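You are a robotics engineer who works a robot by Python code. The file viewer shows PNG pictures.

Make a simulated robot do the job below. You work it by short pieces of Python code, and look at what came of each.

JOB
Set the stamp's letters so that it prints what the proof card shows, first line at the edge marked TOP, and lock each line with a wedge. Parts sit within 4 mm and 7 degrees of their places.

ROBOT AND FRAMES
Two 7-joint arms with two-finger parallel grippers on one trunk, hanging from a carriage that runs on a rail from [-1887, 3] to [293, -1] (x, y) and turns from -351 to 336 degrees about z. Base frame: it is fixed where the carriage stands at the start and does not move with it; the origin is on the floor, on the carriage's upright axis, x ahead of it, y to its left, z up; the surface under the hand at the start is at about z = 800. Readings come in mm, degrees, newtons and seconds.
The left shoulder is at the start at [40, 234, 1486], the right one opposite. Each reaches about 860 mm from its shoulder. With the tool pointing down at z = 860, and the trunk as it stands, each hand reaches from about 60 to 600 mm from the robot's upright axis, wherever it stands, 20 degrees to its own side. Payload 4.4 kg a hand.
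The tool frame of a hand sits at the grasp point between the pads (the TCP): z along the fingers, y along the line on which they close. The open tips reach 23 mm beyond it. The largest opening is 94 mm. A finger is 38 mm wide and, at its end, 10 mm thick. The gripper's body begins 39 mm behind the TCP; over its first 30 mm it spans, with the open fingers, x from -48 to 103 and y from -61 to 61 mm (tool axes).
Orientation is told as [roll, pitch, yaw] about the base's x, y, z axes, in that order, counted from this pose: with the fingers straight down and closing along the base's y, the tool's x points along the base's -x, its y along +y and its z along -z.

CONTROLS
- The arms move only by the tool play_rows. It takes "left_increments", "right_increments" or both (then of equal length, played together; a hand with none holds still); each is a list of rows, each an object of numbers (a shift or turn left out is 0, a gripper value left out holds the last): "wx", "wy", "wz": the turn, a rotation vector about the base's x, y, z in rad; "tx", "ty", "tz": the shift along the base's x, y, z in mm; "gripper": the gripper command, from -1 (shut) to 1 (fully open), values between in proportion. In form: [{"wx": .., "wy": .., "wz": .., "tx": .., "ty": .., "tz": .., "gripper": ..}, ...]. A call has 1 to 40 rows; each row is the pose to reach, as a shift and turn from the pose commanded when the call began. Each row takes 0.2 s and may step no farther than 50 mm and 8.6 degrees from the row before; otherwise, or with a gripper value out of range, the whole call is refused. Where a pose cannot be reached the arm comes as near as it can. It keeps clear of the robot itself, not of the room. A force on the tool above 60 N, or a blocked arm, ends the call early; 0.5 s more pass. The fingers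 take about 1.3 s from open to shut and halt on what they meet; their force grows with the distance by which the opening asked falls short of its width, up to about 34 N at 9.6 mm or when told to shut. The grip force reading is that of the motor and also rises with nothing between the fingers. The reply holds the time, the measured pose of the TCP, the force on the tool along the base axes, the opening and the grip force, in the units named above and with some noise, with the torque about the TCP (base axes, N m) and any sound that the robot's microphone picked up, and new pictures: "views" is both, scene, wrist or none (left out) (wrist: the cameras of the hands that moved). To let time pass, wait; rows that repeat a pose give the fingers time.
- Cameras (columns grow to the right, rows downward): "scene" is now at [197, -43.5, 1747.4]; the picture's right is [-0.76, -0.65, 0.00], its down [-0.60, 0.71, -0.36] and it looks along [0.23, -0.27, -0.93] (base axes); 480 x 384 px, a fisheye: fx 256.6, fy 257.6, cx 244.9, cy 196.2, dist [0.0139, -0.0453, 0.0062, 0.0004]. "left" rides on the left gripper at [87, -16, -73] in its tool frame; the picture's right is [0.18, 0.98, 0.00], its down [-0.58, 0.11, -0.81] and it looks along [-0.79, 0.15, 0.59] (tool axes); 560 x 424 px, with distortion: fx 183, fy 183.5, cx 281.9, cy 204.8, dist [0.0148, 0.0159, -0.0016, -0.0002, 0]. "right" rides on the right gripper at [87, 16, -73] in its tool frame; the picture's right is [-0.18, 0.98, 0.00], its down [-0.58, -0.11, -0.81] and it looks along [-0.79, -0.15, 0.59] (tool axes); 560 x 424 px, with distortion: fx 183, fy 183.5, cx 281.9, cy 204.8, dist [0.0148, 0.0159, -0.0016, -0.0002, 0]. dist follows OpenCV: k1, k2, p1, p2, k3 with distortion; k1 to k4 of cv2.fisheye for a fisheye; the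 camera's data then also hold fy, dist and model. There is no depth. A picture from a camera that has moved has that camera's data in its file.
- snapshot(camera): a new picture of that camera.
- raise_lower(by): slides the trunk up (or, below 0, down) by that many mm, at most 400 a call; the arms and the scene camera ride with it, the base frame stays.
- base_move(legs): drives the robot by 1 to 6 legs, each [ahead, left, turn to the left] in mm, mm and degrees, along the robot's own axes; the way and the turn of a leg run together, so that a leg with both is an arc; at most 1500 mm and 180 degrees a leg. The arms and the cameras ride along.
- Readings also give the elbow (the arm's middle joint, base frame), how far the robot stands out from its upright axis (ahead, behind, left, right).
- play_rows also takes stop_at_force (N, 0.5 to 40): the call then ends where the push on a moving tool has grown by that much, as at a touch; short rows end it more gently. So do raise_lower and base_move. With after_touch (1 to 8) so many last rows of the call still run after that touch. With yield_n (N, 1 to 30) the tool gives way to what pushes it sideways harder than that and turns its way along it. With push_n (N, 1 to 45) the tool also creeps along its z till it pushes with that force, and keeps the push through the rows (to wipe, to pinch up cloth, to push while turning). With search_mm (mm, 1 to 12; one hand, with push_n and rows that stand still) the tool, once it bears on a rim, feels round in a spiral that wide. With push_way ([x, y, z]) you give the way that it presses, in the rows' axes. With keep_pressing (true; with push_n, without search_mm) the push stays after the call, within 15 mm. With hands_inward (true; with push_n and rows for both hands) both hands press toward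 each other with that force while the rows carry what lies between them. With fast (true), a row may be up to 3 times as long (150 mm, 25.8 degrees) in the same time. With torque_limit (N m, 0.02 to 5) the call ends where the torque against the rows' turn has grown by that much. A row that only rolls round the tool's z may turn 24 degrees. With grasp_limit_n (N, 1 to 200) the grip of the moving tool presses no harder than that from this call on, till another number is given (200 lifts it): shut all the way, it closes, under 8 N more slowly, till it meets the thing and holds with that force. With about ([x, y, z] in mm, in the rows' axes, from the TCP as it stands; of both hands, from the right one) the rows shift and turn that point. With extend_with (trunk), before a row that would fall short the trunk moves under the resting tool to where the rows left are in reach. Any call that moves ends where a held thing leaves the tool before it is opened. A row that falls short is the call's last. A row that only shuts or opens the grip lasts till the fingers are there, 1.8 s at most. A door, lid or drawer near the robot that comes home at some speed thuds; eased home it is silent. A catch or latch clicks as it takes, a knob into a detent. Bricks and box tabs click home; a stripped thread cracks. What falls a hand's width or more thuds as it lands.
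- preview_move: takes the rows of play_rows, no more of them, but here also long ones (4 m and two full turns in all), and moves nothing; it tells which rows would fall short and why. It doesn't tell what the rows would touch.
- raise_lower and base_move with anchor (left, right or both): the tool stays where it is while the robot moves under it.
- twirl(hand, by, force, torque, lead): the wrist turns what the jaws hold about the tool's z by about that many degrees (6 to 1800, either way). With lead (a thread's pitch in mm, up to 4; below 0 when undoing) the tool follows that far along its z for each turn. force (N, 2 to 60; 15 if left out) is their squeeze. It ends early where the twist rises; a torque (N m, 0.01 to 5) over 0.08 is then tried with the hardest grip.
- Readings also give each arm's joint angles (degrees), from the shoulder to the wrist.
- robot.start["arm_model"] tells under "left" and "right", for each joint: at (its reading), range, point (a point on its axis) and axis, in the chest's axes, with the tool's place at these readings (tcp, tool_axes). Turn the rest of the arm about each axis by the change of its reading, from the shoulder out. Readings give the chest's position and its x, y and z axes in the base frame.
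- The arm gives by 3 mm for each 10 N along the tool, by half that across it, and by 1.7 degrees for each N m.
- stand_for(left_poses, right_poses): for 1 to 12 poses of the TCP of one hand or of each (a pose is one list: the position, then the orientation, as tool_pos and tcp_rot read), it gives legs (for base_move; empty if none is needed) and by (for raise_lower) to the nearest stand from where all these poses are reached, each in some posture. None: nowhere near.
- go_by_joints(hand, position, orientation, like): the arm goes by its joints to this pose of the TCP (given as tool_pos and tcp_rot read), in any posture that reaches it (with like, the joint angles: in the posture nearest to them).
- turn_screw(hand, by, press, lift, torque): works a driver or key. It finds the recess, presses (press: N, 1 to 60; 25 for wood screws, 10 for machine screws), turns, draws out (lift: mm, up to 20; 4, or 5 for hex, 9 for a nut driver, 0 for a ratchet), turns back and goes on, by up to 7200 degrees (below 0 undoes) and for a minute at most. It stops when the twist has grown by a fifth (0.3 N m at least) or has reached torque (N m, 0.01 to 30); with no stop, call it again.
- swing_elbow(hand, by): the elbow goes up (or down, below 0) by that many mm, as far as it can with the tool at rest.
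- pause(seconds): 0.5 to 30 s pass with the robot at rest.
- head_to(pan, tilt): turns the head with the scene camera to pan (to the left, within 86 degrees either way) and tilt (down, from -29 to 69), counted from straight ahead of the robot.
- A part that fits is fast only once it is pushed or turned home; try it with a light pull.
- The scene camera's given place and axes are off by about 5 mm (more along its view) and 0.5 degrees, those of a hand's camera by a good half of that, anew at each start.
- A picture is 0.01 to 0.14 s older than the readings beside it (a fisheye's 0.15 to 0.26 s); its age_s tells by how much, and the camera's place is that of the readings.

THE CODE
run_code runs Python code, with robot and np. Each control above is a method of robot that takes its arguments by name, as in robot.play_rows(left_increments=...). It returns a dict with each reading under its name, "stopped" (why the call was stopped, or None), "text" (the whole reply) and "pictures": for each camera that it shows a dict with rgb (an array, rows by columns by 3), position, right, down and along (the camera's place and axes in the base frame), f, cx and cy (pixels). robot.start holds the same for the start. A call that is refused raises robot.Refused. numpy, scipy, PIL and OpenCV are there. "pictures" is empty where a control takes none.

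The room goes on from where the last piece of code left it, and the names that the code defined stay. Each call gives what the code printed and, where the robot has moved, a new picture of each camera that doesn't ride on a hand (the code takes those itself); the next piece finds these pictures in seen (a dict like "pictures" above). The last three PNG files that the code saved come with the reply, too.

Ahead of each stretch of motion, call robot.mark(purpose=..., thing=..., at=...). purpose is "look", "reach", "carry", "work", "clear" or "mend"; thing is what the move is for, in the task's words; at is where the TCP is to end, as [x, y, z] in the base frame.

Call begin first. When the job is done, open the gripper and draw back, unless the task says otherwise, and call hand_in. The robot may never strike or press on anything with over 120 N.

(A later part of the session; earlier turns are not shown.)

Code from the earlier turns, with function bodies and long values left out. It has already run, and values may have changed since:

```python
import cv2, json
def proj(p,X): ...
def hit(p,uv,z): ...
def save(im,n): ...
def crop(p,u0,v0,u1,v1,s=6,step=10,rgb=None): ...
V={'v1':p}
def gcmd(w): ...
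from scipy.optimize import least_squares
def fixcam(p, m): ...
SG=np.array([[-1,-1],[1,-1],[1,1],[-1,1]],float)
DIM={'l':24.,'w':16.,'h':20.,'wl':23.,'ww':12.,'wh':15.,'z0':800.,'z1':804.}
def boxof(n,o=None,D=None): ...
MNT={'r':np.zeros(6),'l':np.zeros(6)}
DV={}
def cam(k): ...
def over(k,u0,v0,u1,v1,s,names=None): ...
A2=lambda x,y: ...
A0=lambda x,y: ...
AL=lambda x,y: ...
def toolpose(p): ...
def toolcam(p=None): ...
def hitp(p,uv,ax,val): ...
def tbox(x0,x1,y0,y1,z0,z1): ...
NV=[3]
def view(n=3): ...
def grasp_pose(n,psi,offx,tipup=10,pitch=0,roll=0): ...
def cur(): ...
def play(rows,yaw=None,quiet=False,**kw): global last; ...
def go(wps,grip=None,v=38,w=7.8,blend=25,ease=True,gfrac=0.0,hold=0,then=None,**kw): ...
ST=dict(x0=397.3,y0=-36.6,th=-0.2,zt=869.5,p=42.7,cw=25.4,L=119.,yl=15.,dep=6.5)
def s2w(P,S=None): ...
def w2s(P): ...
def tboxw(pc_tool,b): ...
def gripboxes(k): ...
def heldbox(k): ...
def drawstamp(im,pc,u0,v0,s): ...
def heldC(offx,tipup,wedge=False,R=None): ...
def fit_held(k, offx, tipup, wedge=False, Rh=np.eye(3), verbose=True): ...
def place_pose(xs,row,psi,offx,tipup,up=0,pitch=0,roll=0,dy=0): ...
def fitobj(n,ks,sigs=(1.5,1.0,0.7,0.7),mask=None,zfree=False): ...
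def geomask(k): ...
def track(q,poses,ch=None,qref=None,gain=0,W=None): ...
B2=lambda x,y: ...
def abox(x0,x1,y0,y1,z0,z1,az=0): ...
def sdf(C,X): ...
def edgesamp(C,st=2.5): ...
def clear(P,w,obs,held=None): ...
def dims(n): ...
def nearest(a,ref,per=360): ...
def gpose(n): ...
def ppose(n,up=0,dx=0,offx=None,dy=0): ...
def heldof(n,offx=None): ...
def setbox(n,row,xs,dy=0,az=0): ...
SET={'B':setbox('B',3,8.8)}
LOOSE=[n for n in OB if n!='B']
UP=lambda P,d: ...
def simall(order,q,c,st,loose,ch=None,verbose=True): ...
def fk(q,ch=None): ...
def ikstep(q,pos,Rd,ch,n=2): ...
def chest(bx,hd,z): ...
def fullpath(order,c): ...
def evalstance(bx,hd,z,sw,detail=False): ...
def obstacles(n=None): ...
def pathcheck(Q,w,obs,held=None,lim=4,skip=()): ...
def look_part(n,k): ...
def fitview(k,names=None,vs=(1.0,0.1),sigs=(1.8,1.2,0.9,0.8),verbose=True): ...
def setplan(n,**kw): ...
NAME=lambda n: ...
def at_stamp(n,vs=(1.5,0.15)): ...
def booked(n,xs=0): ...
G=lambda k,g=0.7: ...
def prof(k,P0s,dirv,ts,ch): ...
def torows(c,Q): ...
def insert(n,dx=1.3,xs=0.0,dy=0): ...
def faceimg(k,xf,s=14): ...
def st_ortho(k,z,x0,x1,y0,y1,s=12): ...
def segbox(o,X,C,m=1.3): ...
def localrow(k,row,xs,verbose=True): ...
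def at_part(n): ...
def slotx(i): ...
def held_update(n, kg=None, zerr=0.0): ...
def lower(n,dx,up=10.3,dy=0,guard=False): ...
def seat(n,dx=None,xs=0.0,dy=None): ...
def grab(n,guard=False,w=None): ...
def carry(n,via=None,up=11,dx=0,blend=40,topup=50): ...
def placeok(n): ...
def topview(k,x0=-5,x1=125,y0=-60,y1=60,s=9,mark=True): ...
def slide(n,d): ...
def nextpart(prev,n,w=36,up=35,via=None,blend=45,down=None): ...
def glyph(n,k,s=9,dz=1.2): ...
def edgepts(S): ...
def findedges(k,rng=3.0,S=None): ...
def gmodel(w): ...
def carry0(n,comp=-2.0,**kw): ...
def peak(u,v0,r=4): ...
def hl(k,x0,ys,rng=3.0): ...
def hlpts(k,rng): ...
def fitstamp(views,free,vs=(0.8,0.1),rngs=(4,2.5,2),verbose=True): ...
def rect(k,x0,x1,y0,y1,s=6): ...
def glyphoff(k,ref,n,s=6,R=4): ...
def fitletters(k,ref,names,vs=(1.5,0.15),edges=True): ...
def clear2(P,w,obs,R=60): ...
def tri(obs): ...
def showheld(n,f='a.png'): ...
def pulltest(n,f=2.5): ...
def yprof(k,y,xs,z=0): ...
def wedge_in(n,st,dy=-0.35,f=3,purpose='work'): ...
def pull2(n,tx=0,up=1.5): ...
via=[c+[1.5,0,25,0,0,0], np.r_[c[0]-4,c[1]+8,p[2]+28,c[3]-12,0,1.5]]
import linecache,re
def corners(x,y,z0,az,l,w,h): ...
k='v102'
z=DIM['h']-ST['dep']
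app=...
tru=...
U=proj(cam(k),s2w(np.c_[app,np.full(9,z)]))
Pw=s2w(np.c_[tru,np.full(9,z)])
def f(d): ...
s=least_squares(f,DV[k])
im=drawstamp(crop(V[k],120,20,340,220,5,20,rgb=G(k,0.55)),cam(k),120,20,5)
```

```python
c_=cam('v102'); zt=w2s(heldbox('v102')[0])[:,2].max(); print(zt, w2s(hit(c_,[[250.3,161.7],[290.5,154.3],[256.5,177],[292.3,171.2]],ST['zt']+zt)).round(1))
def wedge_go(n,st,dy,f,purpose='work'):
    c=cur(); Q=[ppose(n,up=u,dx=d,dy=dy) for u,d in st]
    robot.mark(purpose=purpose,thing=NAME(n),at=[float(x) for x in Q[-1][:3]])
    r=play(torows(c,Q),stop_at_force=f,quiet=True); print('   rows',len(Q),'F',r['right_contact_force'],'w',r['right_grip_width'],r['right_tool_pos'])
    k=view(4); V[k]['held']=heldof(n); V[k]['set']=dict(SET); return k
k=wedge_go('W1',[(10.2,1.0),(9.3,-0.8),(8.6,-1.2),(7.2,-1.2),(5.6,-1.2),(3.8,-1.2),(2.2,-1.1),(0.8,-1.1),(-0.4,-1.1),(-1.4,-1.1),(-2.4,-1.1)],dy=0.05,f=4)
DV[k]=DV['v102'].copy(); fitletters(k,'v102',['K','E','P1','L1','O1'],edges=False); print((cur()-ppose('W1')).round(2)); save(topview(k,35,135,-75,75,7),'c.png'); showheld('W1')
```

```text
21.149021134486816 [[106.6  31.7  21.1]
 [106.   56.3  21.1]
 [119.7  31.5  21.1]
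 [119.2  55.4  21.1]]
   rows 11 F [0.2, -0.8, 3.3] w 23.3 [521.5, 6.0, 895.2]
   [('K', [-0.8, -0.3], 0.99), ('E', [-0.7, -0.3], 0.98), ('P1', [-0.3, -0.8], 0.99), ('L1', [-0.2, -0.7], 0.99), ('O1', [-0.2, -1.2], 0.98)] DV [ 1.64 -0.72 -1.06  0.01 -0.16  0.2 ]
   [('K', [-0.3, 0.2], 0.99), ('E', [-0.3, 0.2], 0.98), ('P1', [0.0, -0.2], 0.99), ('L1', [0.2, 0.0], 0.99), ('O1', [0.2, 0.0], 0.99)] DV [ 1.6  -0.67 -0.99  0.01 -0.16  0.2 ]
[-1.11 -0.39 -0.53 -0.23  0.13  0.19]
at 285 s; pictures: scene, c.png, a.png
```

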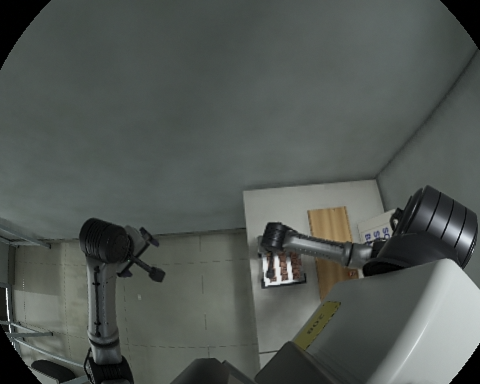

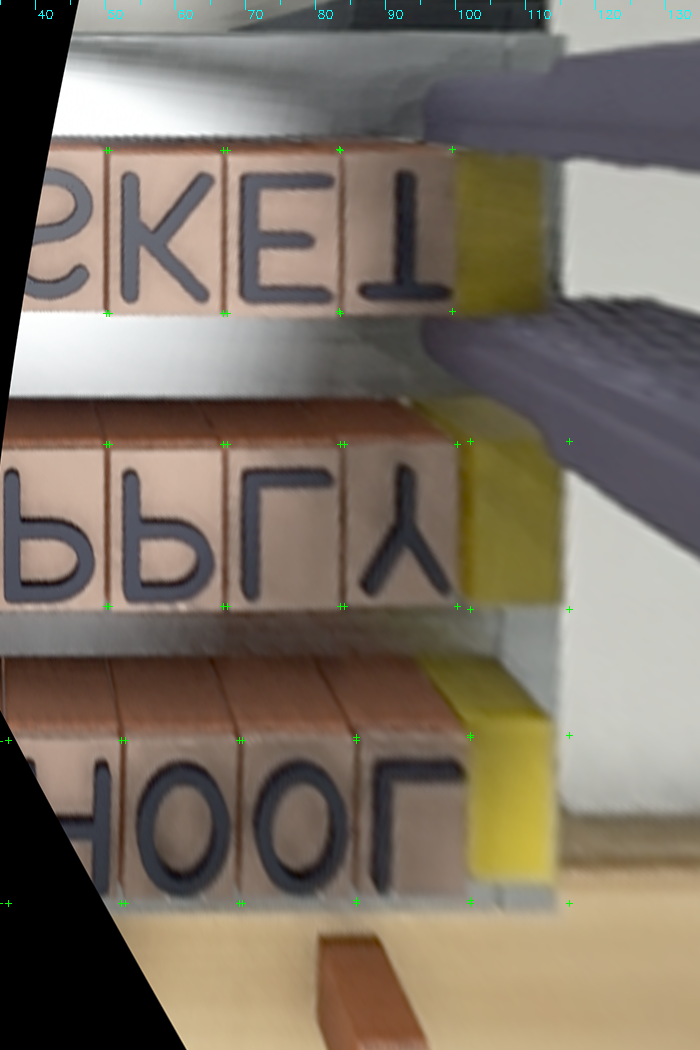

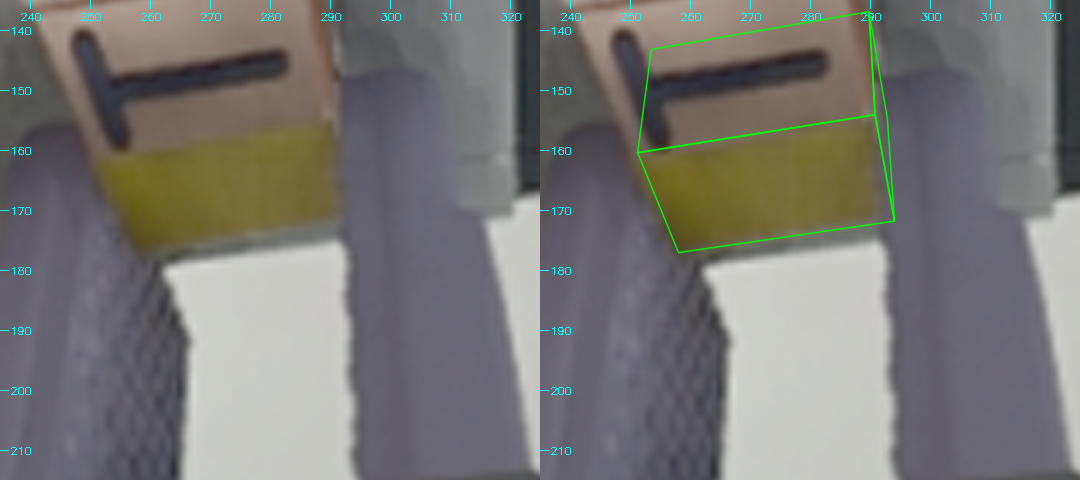

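```python
c=cur(); robot.mark(purpose='work',thing='wedge',at=[float(x) for x in c[:3]+[0.6,0,-0.5]])
r=play([dict(tx=0.4,tz=-0.6),dict(tx=0.7,tz=-1.3),dict(tx=0.7,tz=-2.0),dict(tx=0.7,tz=-2.7)],stop_at_force=6,quiet=True); print(r['right_contact_force'],r['right_tool_pos'],r['right_grip_width'])
def look0(n,ref='v102',names=('K','E','P1','L1','O1')):
    kp='v%d'%(NV[0]-1); k=view(4); V[k]['held']=heldof(n); V[k]['set']=dict(SET); DV[k]=DV[kp].copy(); fitletters(k,ref,list(names),edges=False); print((cur()-ppose(n)).round(2)); save(topview(k,35,135,-75,75,7),'c.png'); showheld(n); return k
k=look0('W1')
```

```text
NOTE ["stopped in row 4 (right hand): the force on the tool changed by as much as was asked; the commanded pose now lies on the row's line, as far along as the tool got"]
[0.5, 0.2, 0.9] [521.7, 6.2, 895.2] 23.3
   [('K', [-0.3, 0.2], 0.99), ('E', [-0.2, 0.2], 0.98), ('P1', [0.0, 0.0], 0.99), ('L1', [0.2, -0.2], 0.99), ('O1', [0.2, 0.0], 0.99)] DV [ 1.46 -0.72 -0.81  0.03 -0.15  0.2 ]
   [('K', [-0.3, 0.0], 1.0), ('E', [-0.3, 0.2], 0.99), ('P1', [0.0, 0.0], 0.99), ('L1', [0.2, 0.0], 0.99), ('O1', [0.0, 0.2], 0.99)] DV [ 1.39 -0.75 -0.78  0.01 -0.15  0.2 ]
[-0.91 -0.38 -0.66 -0.21  0.2   0.28]
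at 286 s; pictures: scene, c.png, a.png
```

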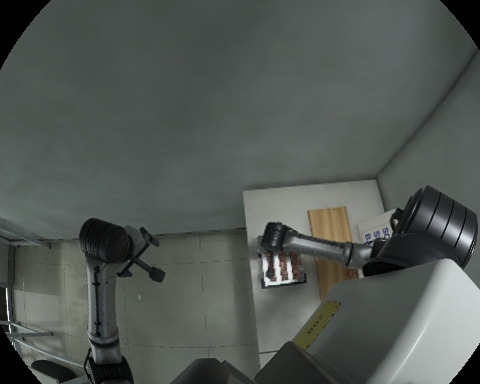

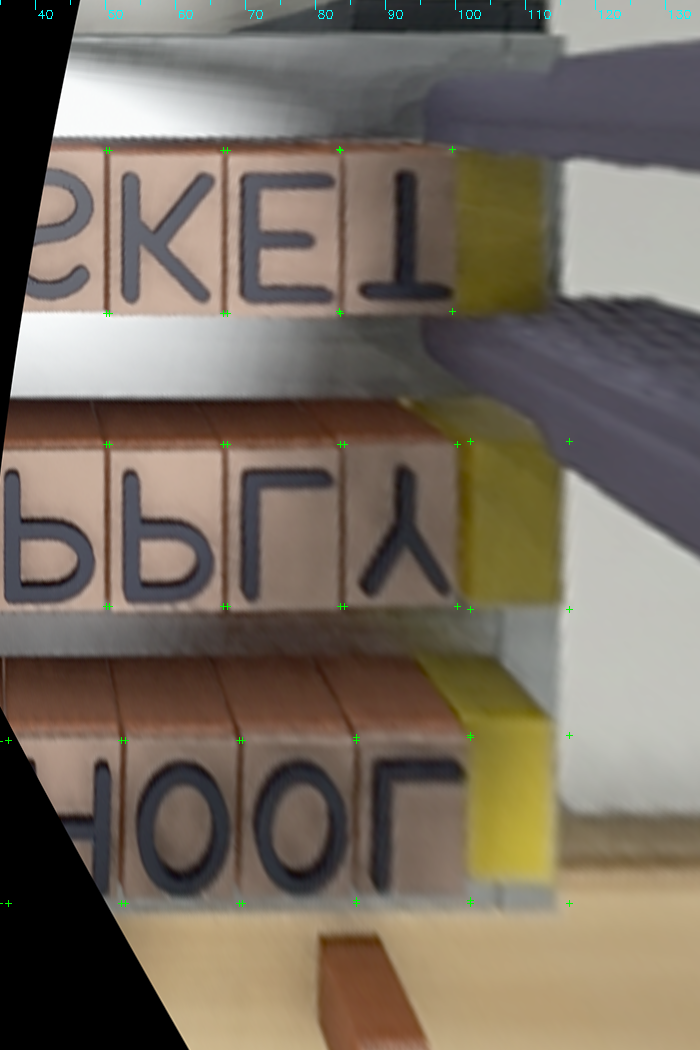

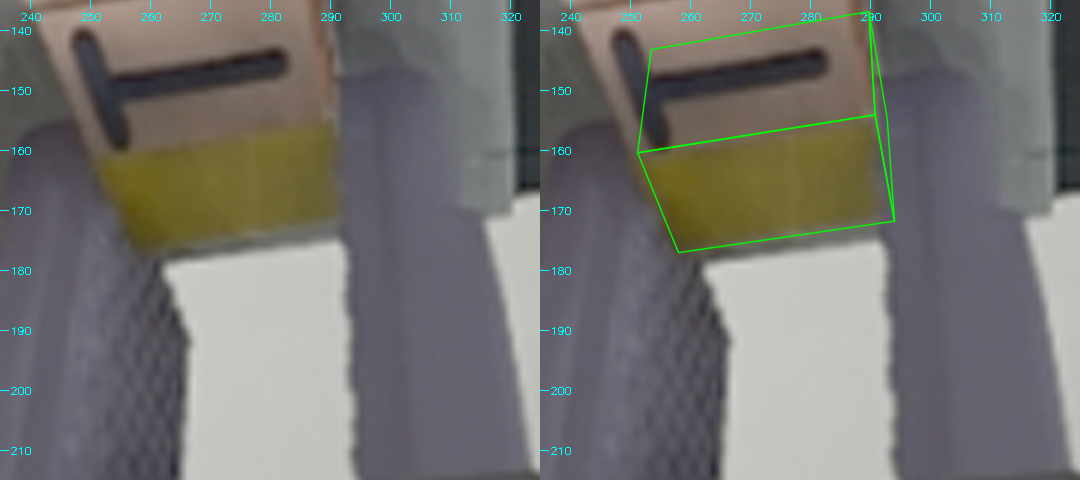

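```python
c=cur(); robot.mark(purpose='mend',thing='wedge',at=[float(x) for x in c[:3]+[0.5,0,2.4]])
r=play([dict(gripper=gcmd(28)),dict(tx=0.5,tz=2.4,gripper=gcmd(28)),dict(tx=0.5,tz=2.4,gripper=gcmd(17))],quiet=True); print(r['right_contact_force'],r['right_grip_width'],r['right_grasp_force'],r['right_tool_pos'])
k=look0('W1')
robot.mark(purpose='work',thing='wedge',at=[float(x) for x in c[:3]+[1.5,0,2]])
r=play([dict(tx=0.7,tz=0),dict(tx=1.1,tz=-0.6),dict(tx=1.1,tz=-1.3),dict(tx=1.1,tz=-2.0),dict(tx=1.1,tz=-2.7),dict(tx=1.1,tz=-3.4)],stop_at_force=8,quiet=True); print(r['right_contact_force'],r['right_tool_pos'],r['right_grip_width'])
k=look0('W1')
```

```text
[0.0, 0.2, 1.0] 23.3 20.1 [522.3, 6.0, 896.6]
   [('K', [-0.2, 1.0], 0.99), ('E', [-0.3, 1.0], 0.99), ('P1', [0.0, 1.5], 0.99), ('L1', [-0.2, 1.3], 0.98), ('O1', [-0.3, 2.5], 0.98)] DV [ 0.67  0.07 -1.58  0.01 -0.14  0.13]
   [('K', [-0.2, -0.2], 0.99), ('E', [-0.2, 0.0], 0.99), ('P1', [0.0, -0.2], 0.99), ('L1', [0.2, -0.2], 0.99), ('O1', [0.2, 0.2], 0.99)] DV [ 0.74  0.15 -1.52  0.01 -0.19  0.19]
[ 0.13 -0.55  1.27 -0.13  0.2   0.39]
   NOTE ['heard: snap']
[1.9, -0.9, 2.4] [524.1, 6.0, 896.6] 23.1
   [('K', [-1.2, 0.0], 0.99), ('E', [-1.2, 0.2], 0.99), ('P1', [-0.8, -0.2], 0.99), ('L1', [-0.8, 0.0], 0.99), ('O1', [-0.8, 0.2], 0.99)] DV [ 0.85  0.6  -0.72 -0.02 -0.19  0.19]
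   [('K', [-0.2, 0.0], 0.99), ('E', [-0.2, 0.2], 0.99), ('P1', [0.0, 0.0], 0.99), ('L1', [0.2, 0.0], 0.99), ('O1', [0.2, 0.3], 0.99)] DV [ 0.79  0.62 -0.57 -0.01 -0.2   0.2 ]
[ 2.25 -0.25  0.22 -0.1   0.06  0.32]
at 289 s; pictures: scene, c.png, a.png
```

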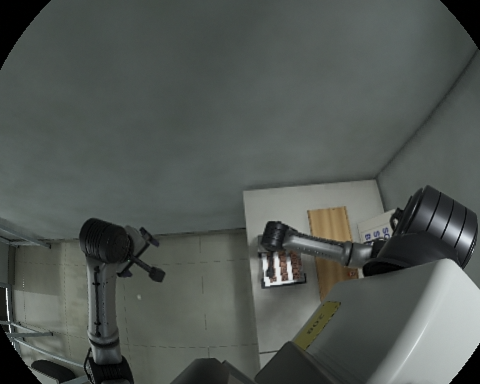

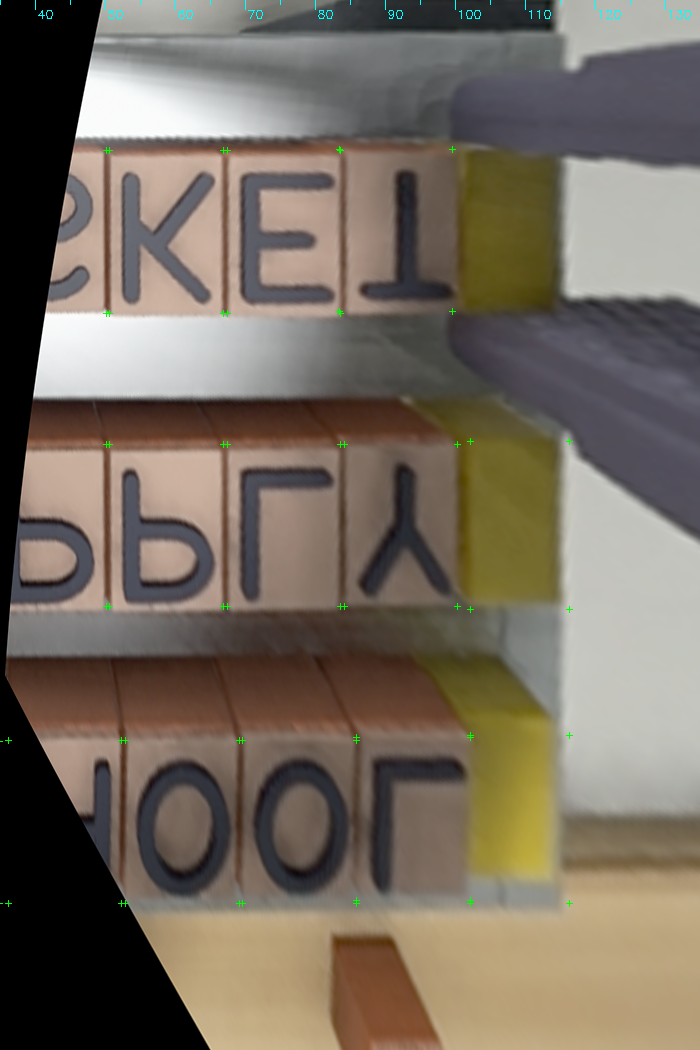

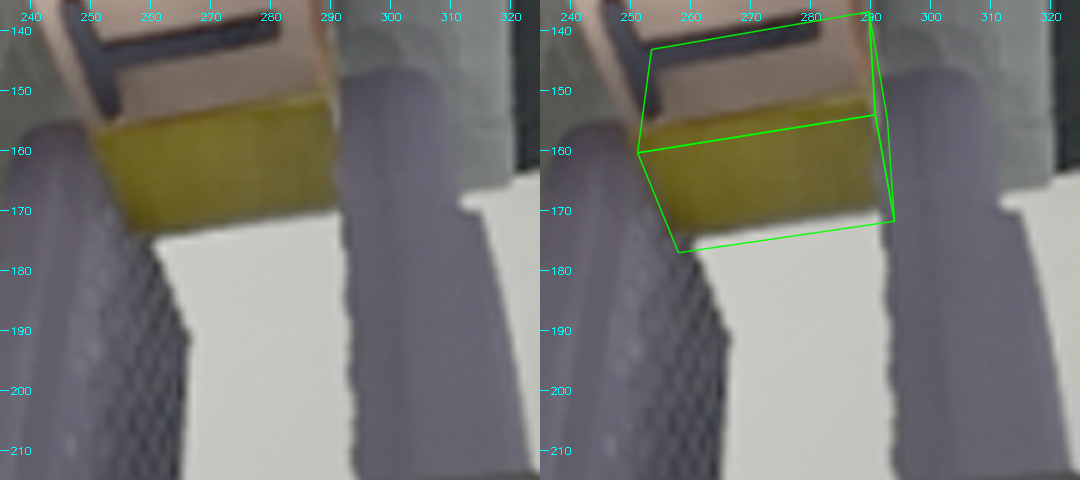

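```python
c=cur(); robot.mark(purpose='work',thing='wedge',at=[float(x) for x in c[:3]+[0,0,1]])
r=play([dict(tx=0.2,tz=1.0),dict(tx=0.2,tz=2.0),dict(tx=0.2,tz=2.5),dict(tx=0.2,tz=2.5)],quiet=True); print(r['right_contact_force'],r['right_tool_pos'],r['right_grip_width'])
k=look0('W1')
```

```text
[2.2, 1.4, 0.0] [524.1, 5.6, 896.6] 23.1
   [('K', [-0.2, -0.2], 0.99), ('E', [-0.2, -0.2], 0.99), ('P1', [0.0, -0.3], 0.99), ('L1', [0.0, -0.3], 0.99), ('O1', [0.0, 0.0], 0.99)] DV [ 0.95  0.56 -0.5  -0.01 -0.16  0.17]
   [('K', [-0.2, 0.0], 0.99), ('E', [-0.2, 0.0], 0.99), ('P1', [0.0, -0.2], 0.99), ('L1', [0.0, -0.2], 0.99), ('O1', [0.2, 0.2], 0.99)] DV [ 1.03  0.61 -0.65 -0.   -0.16  0.18]
[ 2.24 -0.27  0.26 -0.15  0.04  0.4 ]
at 290 s; pictures: scene, c.png, a.png
```

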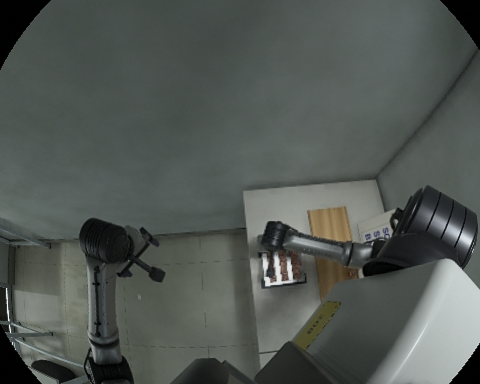

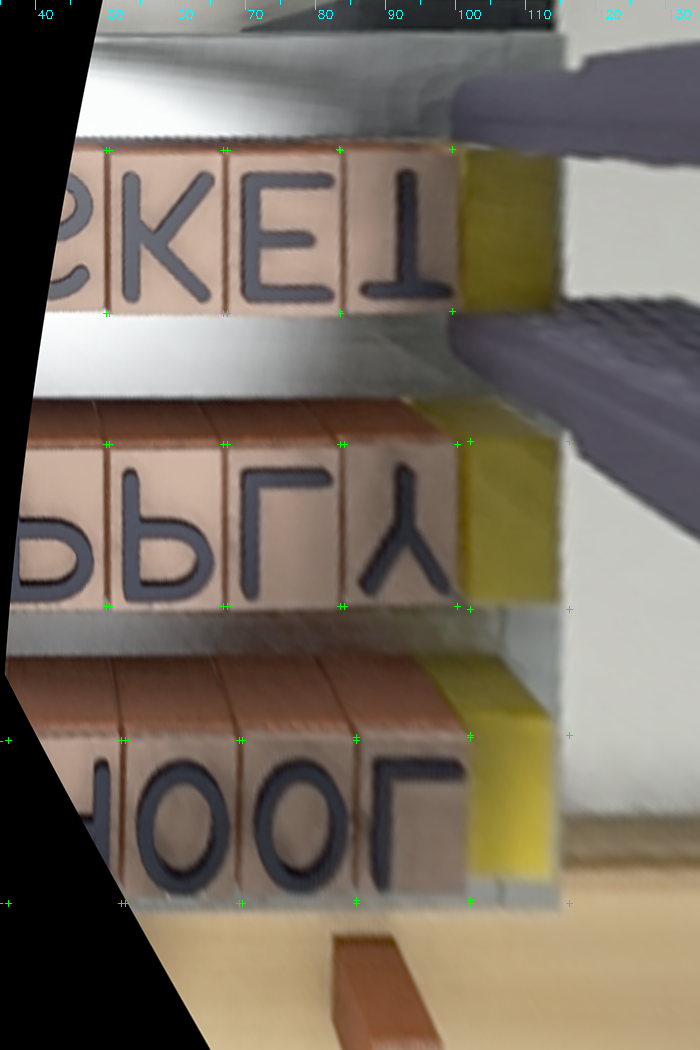

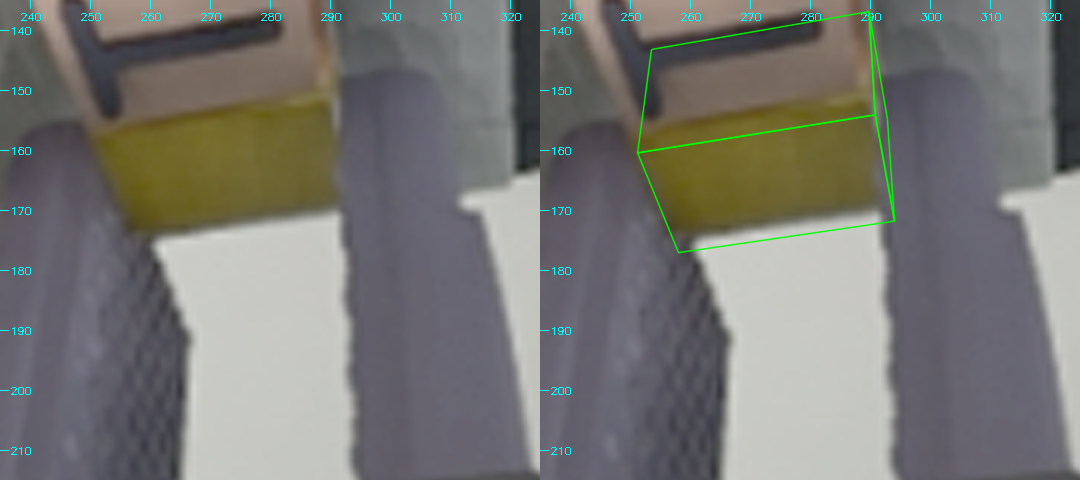

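```python
r=play([dict(tz=0.8),dict(tz=1.5),dict(tz=2.0),dict(tz=2.0)],stop_at_force=3,quiet=True); print(r['right_contact_force'],r['right_tool_pos'],r['right_grip_width'])
k=look0('W1')
```

```text
NOTE ['heard: pop', "stopped in row 2 (right hand): the force on the tool changed by as much as was asked; the commanded pose now lies on the row's line, as far along as the tool got"]
[2.7, -0.3, -0.2] [523.4, 6.8, 896.5] 23.1
   [('K', [0.0, -1.2], 0.99), ('E', [0.0, -1.2], 0.99), ('P1', [0.0, -1.5], 0.99), ('L1', [0.2, -1.5], 0.99), ('O1', [0.0, -1.3], 0.99)] DV [ 2.09  0.13 -0.49 -0.01 -0.1   0.11]
   [('K', [-0.2, 0.0], 0.99), ('E', [0.0, 0.0], 0.99), ('P1', [0.0, -0.2], 1.0), ('L1', [0.0, -0.2], 0.99), ('O1', [0.0, 0.0], 0.99)] DV [ 2.11  0.13 -0.54 -0.01 -0.1   0.09]
[ 1.68 -0.3   1.4  -0.05  0.19  0.34]
at 291 s; pictures: scene, c.png, a.png
```

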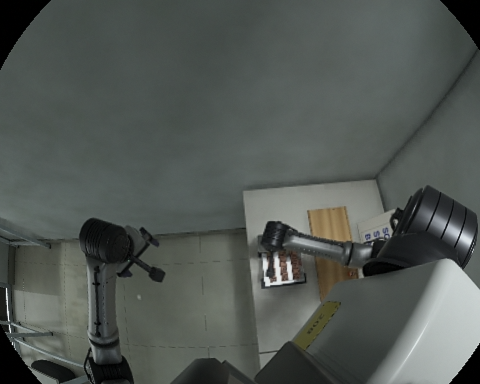

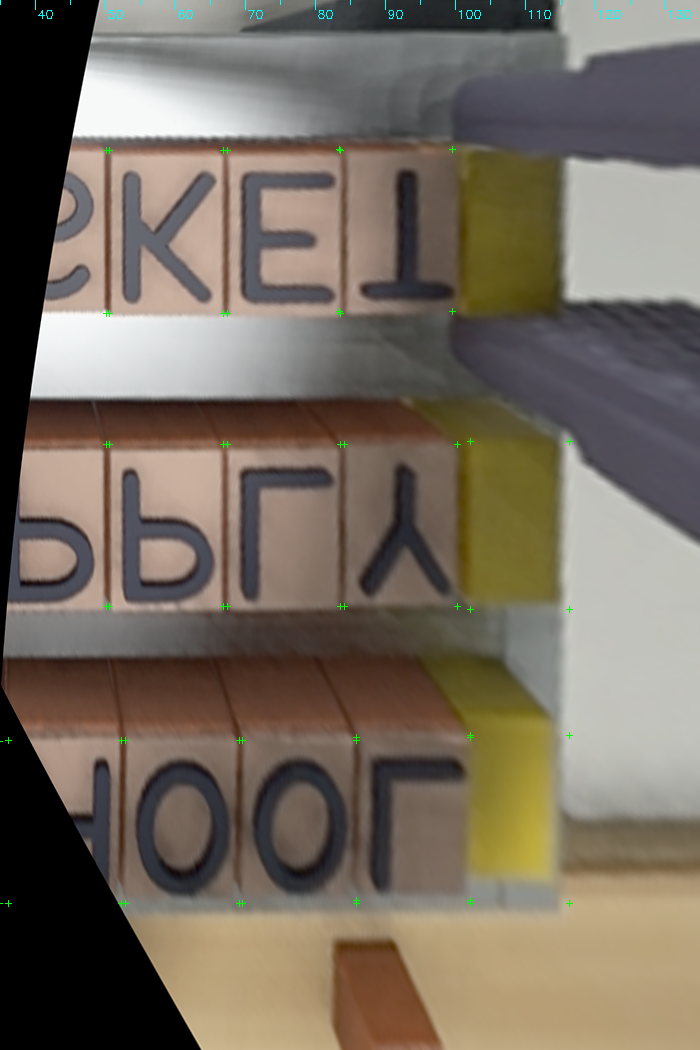

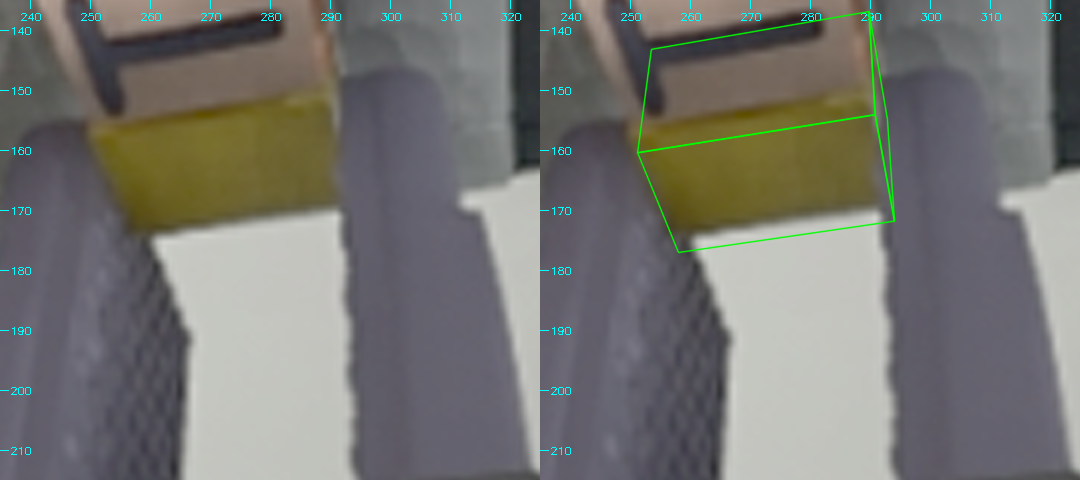

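```python
ks=list(V.keys())[-5:]; print(ks)
def flow(a,b,pts,r=9):
    A=np.log(V[a]['rgb'].astype(np.float32).mean(2)+8); B=np.log(V[b]['rgb'].astype(np.float32).mean(2)+8); out=[]
    for u,v in pts:
        s=8; up=lambda I,R:cv2.resize(I[v-R:v+R+1,u-R:u+R+1],None,fx=s,fy=s,interpolation=cv2.INTER_CUBIC)
        m=cv2.matchTemplate(up(B,r+5),up(A,r),cv2.TM_CCOEFF_NORMED); j,i=np.unravel_index(m.argmax(),m.shape); out.append((round(i/s-5,2),round(j/s-5,2)))
    return out
pts=[(230,40),(235,75),(250,110),(255,145),(150,100),(100,150),(60,170),(325,160),(273,172),(273,154)]
for a,b in zip(ks[:-1],ks[1:]): print(a,b,flow(a,b,pts))
save(np.concatenate([np.asarray(crop(V[q],130,110,350,195,5,20,rgb=G(q,0.6))) for q in ks[-2:]],0),'a.png')
```

```text
['v104', 'v105', 'v106', 'v107', 'v108']
v104 v105 [(np.float64(0.0), np.float64(-5.0)), (np.float64(0.38), np.float64(-4.88)), (np.float64(0.12), np.float64(-4.12)), (np.float64(0.25), np.float64(-3.62)), (np.float64(0.5), np.float64(-5.0)), (np.float64(0.5), np.float64(-4.0)), (np.float64(0.5), np.float64(-2.38)), (np.float64(-0.12), np.float64(-2.75)), (np.float64(-0.62), np.float64(-2.88)), (np.float64(-2.5), np.float64(-3.12))]
v105 v106 [(np.float64(2.75), np.float64(1.5)), (np.float64(-3.62), np.float64(-5.0)), (np.float64(-2.5), np.float64(-3.75)), (np.float64(-1.88), np.float64(-2.0)), (np.float64(-5.0), np.float64(-3.25)), (np.float64(-5.0), np.float64(-1.5)), (np.float64(-3.88), np.float64(-0.62)), (np.float64(0.0), np.float64(-0.88)), (np.float64(1.0), np.float64(-1.62)), (np.float64(-0.12), np.float64(-2.62))]
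v106 v107 [(np.float64(0.25), np.float64(0.0)), (np.float64(0.25), np.float64(0.0)), (np.float64(0.12), np.float64(0.0)), (np.float64(0.12), np.float64(0.0)), (np.float64(0.0), np.float64(0.0)), (np.float64(-0.38), np.float64(0.0)), (np.float64(0.5), np.float64(0.38)), (np.float64(0.25), np.float64(-0.12)), (np.float64(0.0), np.float64(0.0)), (np.float64(0.12), np.float64(0.0))]
v107 v108 [(np.float64(3.25), np.float64(1.0)), (np.float64(1.38), np.float64(0.88)), (np.float64(1.0), np.float64(0.12)), (np.float64(0.62), np.float64(-0.38)), (np.float64(2.62), np.float64(-0.38)), (np.float64(2.62), np.float64(-1.0)), (np.float64(2.0), np.float64(-0.75)), (np.float64(-0.12), np.float64(-0.25)), (np.float64(2.12), np.float64(-0.75)), (np.float64(0.5), np.float64(-0.38))]
at 291 s; pictures: a.png
```

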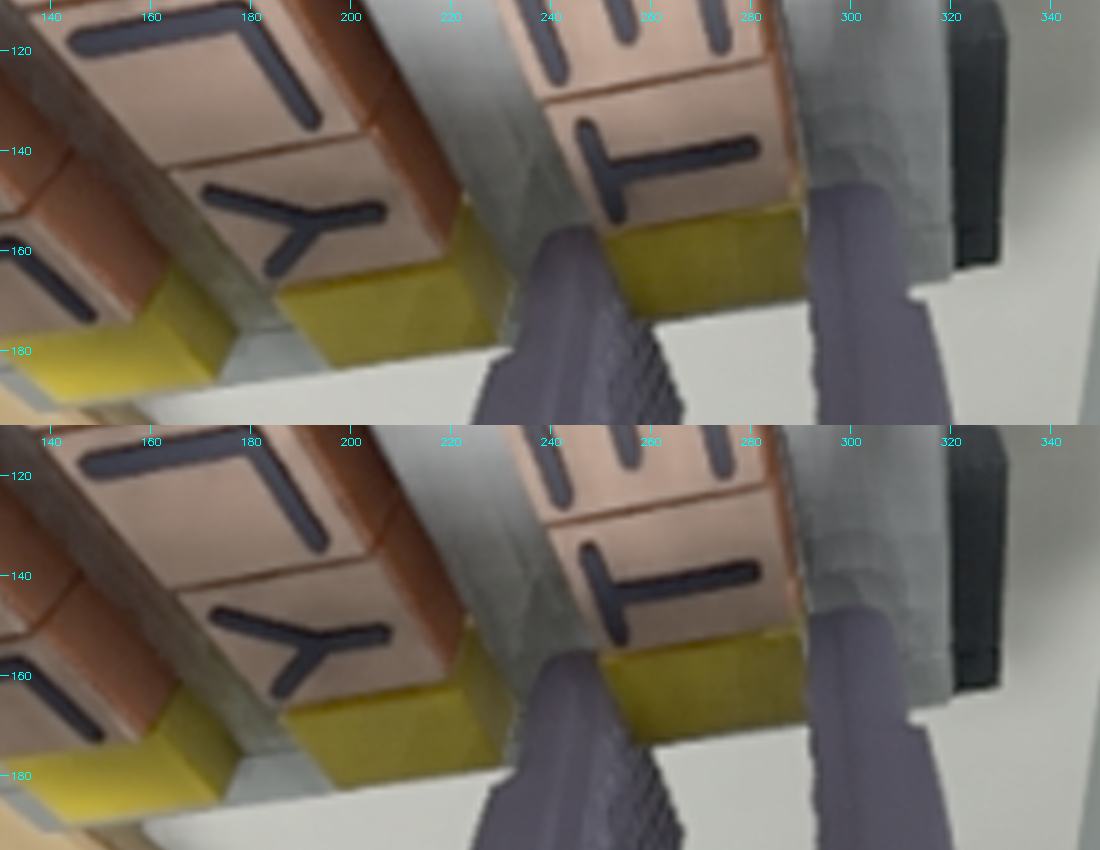

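```python
c=cur(); robot.mark(purpose='mend',thing='wedge',at=[float(x) for x in c[:3]+[0,0,9]])
r=play([dict(tx=0.3,tz=2),dict(tx=0.5,tz=5),dict(tx=0.5,tz=9)],stop_at_force=3.5,quiet=True); print(r['right_contact_force'],r['right_tool_pos'],r['right_grip_width'])
k=look0('W1'); k_=k
save(crop(V[k],130,80,350,195,5,20,rgb=G(k,0.6)),'b.png')
```

```text
[0.3, -0.5, 0.0] [524.8, 6.5, 904.0] 23.1
   [('K', [1.0, -0.7], 1.0), ('E', [1.0, -0.7], 0.99), ('P1', [1.2, -0.7], 0.99), ('L1', [1.2, -0.7], 0.99), ('O1', [1.3, -0.5], 0.99)] DV [ 2.54 -0.46 -1.52  0.02 -0.13  0.17]
   [('K', [-0.2, 0.0], 0.99), ('E', [0.0, 0.0], 0.99), ('P1', [0.0, 0.0], 0.99), ('L1', [0.2, -0.2], 0.99), ('O1', [0.2, 0.2], 0.99)] DV [ 2.49 -0.54 -1.4   0.03 -0.12  0.15]
[ 2.41  0.26  9.02 -0.11  0.23  0.31]
at 292 s; pictures: scene, c.png, a.png, b.png
```

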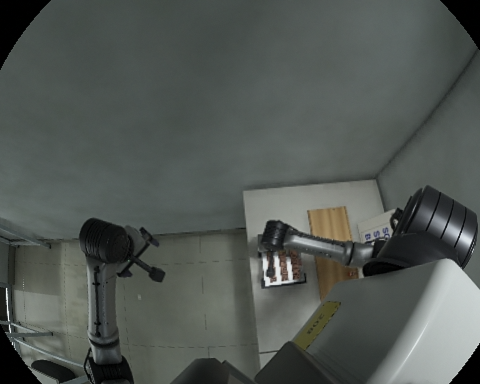

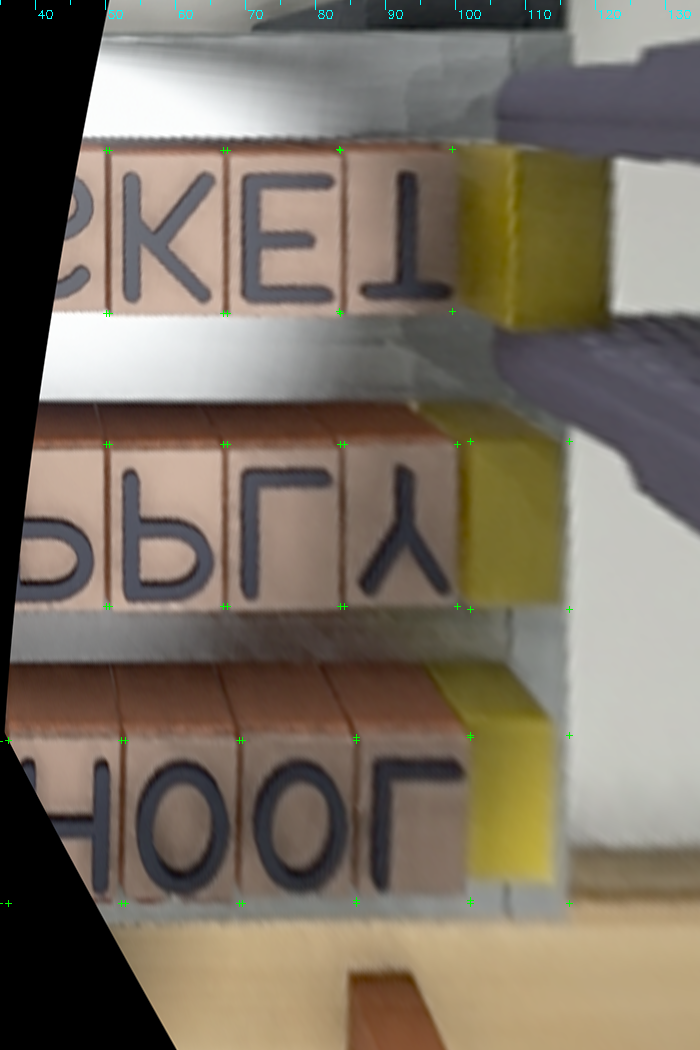

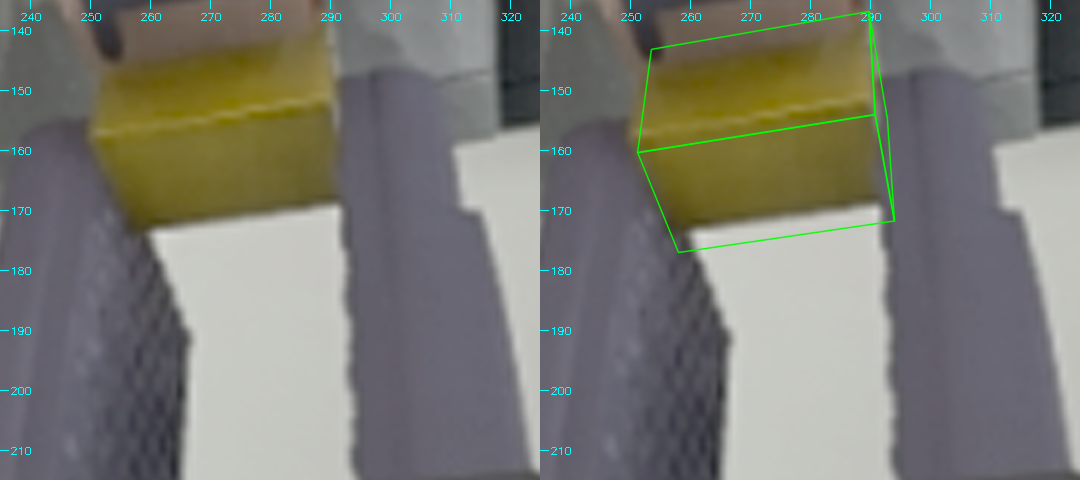

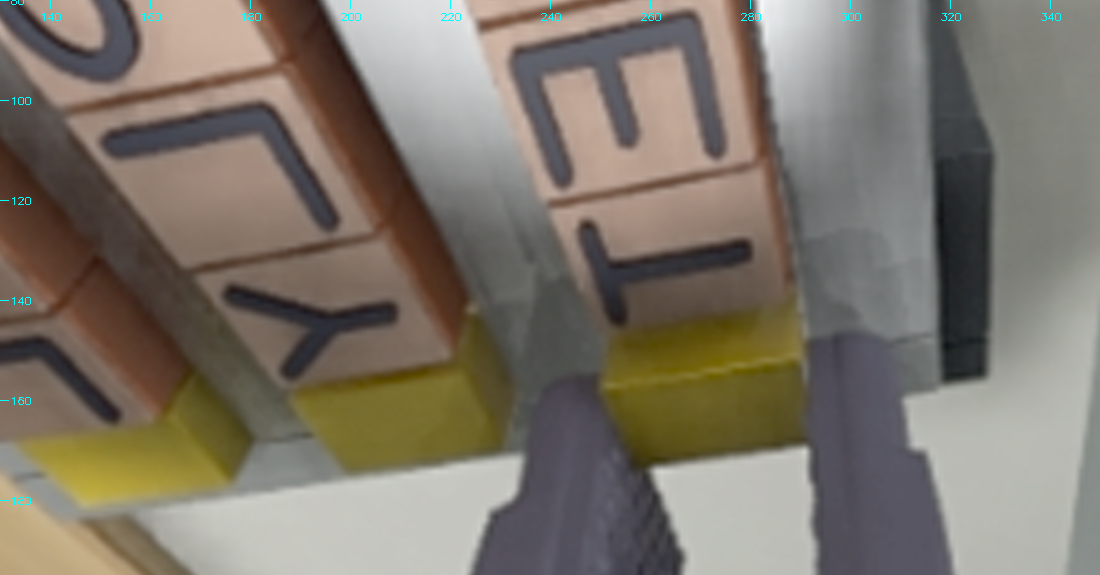

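```python
k=wedge_go('W1',[(7.5,2.4),(5.5,2.4),(3.5,2.45),(2.0,2.5),(1.0,2.5),(0.2,2.5),(-0.6,2.5),(-1.3,2.5),(-2.0,2.5),(-2.7,2.5)],dy=-0.2,f=7,purpose='mend')
DV[k]=DV[k_].copy(); fitletters(k,'v102',['K','E','P1','L1','O1'],edges=False); print((cur()-ppose('W1')).round(2)); save(topview(k,35,135,-75,75,7),'c.png'); showheld('W1')
```

```text
NOTE ['heard: snap', "stopped in row 10 (right hand): the force on the tool changed by as much as was asked; the commanded pose now lies on the row's line, as far along as the tool got"]
   rows 10 F [0.4, -0.1, -0.5] w 23.1 [523.6, 6.5, 894.9]
   [('K', [-0.8, 0.8], 0.99), ('E', [-1.0, 0.8], 0.99), ('P1', [-0.7, 1.0], 0.99), ('L1', [-0.8, 1.0], 0.99), ('O1', [-0.8, 1.5], 0.99)] DV [ 1.92  0.32 -1.17  0.   -0.13  0.15]
   [('K', [0.0, 0.0], 0.99), ('E', [0.0, 0.0], 0.99), ('P1', [0.2, 0.0], 0.99), ('L1', [0.2, 0.0], 0.99), ('O1', [0.2, 0.3], 0.99)] DV [ 1.95  0.33 -1.2   0.   -0.15  0.16]
[ 2.21 -0.09  0.36  0.15  0.02  0.16]
at 295 s; pictures: scene, c.png, a.png
```

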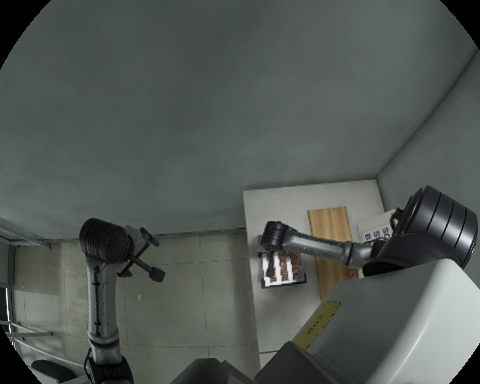

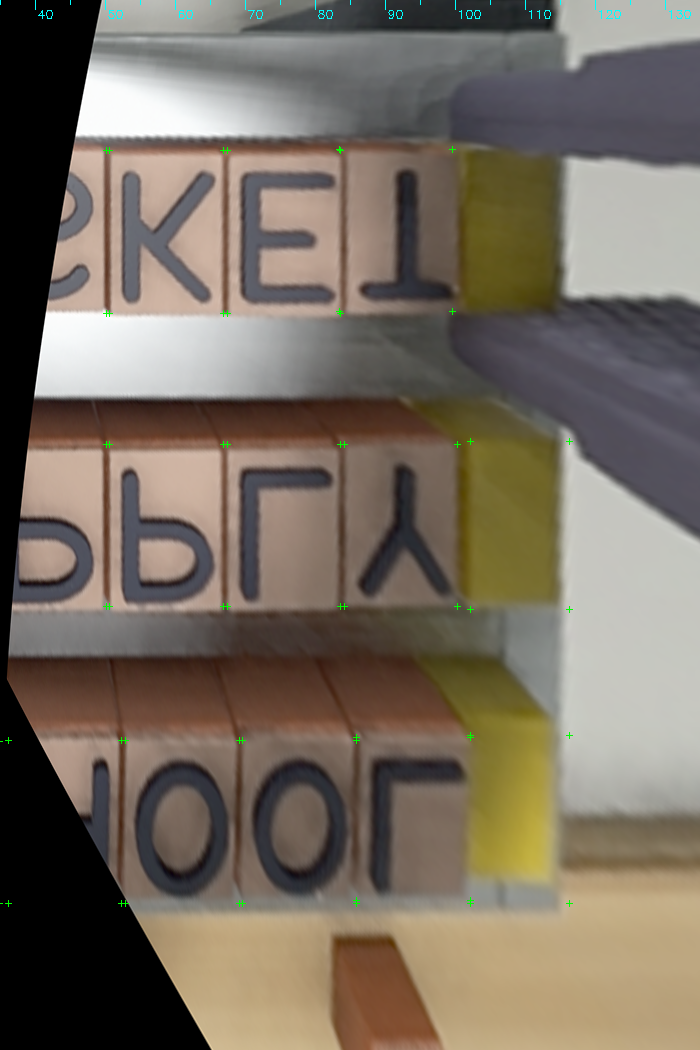

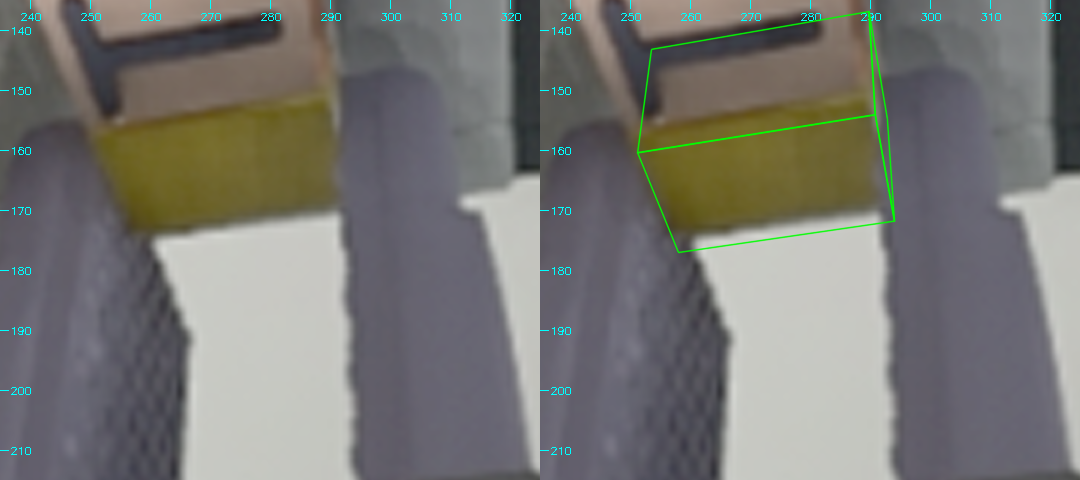

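```python
def lightpull(n,f=2.0,steps=8):
    c=cur(); robot.mark(purpose='work',thing='wedge',at=[float(x) for x in c[:3]+[0,0,0.5]])
    r=play([dict(tz=0.3*(i+1)) for i in range(steps)],stop_at_force=f,quiet=True); print(r['right_contact_force'],r['right_tool_pos'],r['right_grip_width']); return r
r=lightpull('W1'); k=look0('W1')
```

```text
NOTE ["stopped in row 5 (right hand): the force on the tool changed by as much as was asked; the commanded pose now lies on the row's line, as far along as the tool got"]
[0.6, -0.4, 0.8] [523.6, 6.5, 894.9] 23.1
   [('K', [-0.2, 0.0], 0.99), ('E', [-0.2, 0.0], 0.99), ('P1', [0.0, -0.2], 0.99), ('L1', [0.0, -0.2], 0.99), ('O1', [0.0, 0.2], 0.99)] DV [ 1.95  0.31 -1.05 -0.   -0.14  0.16]
   [('K', [-0.2, 0.0], 0.99), ('E', [-0.2, 0.0], 0.99), ('P1', [0.0, -0.2], 0.99), ('L1', [0.0, -0.2], 0.99), ('O1', [0.0, 0.2], 0.99)] DV [ 1.96  0.31 -1.1  -0.   -0.14  0.16]
[ 2.31 -0.11  0.23  0.16 -0.    0.14]
at 296 s; pictures: scene, c.png, a.png
```

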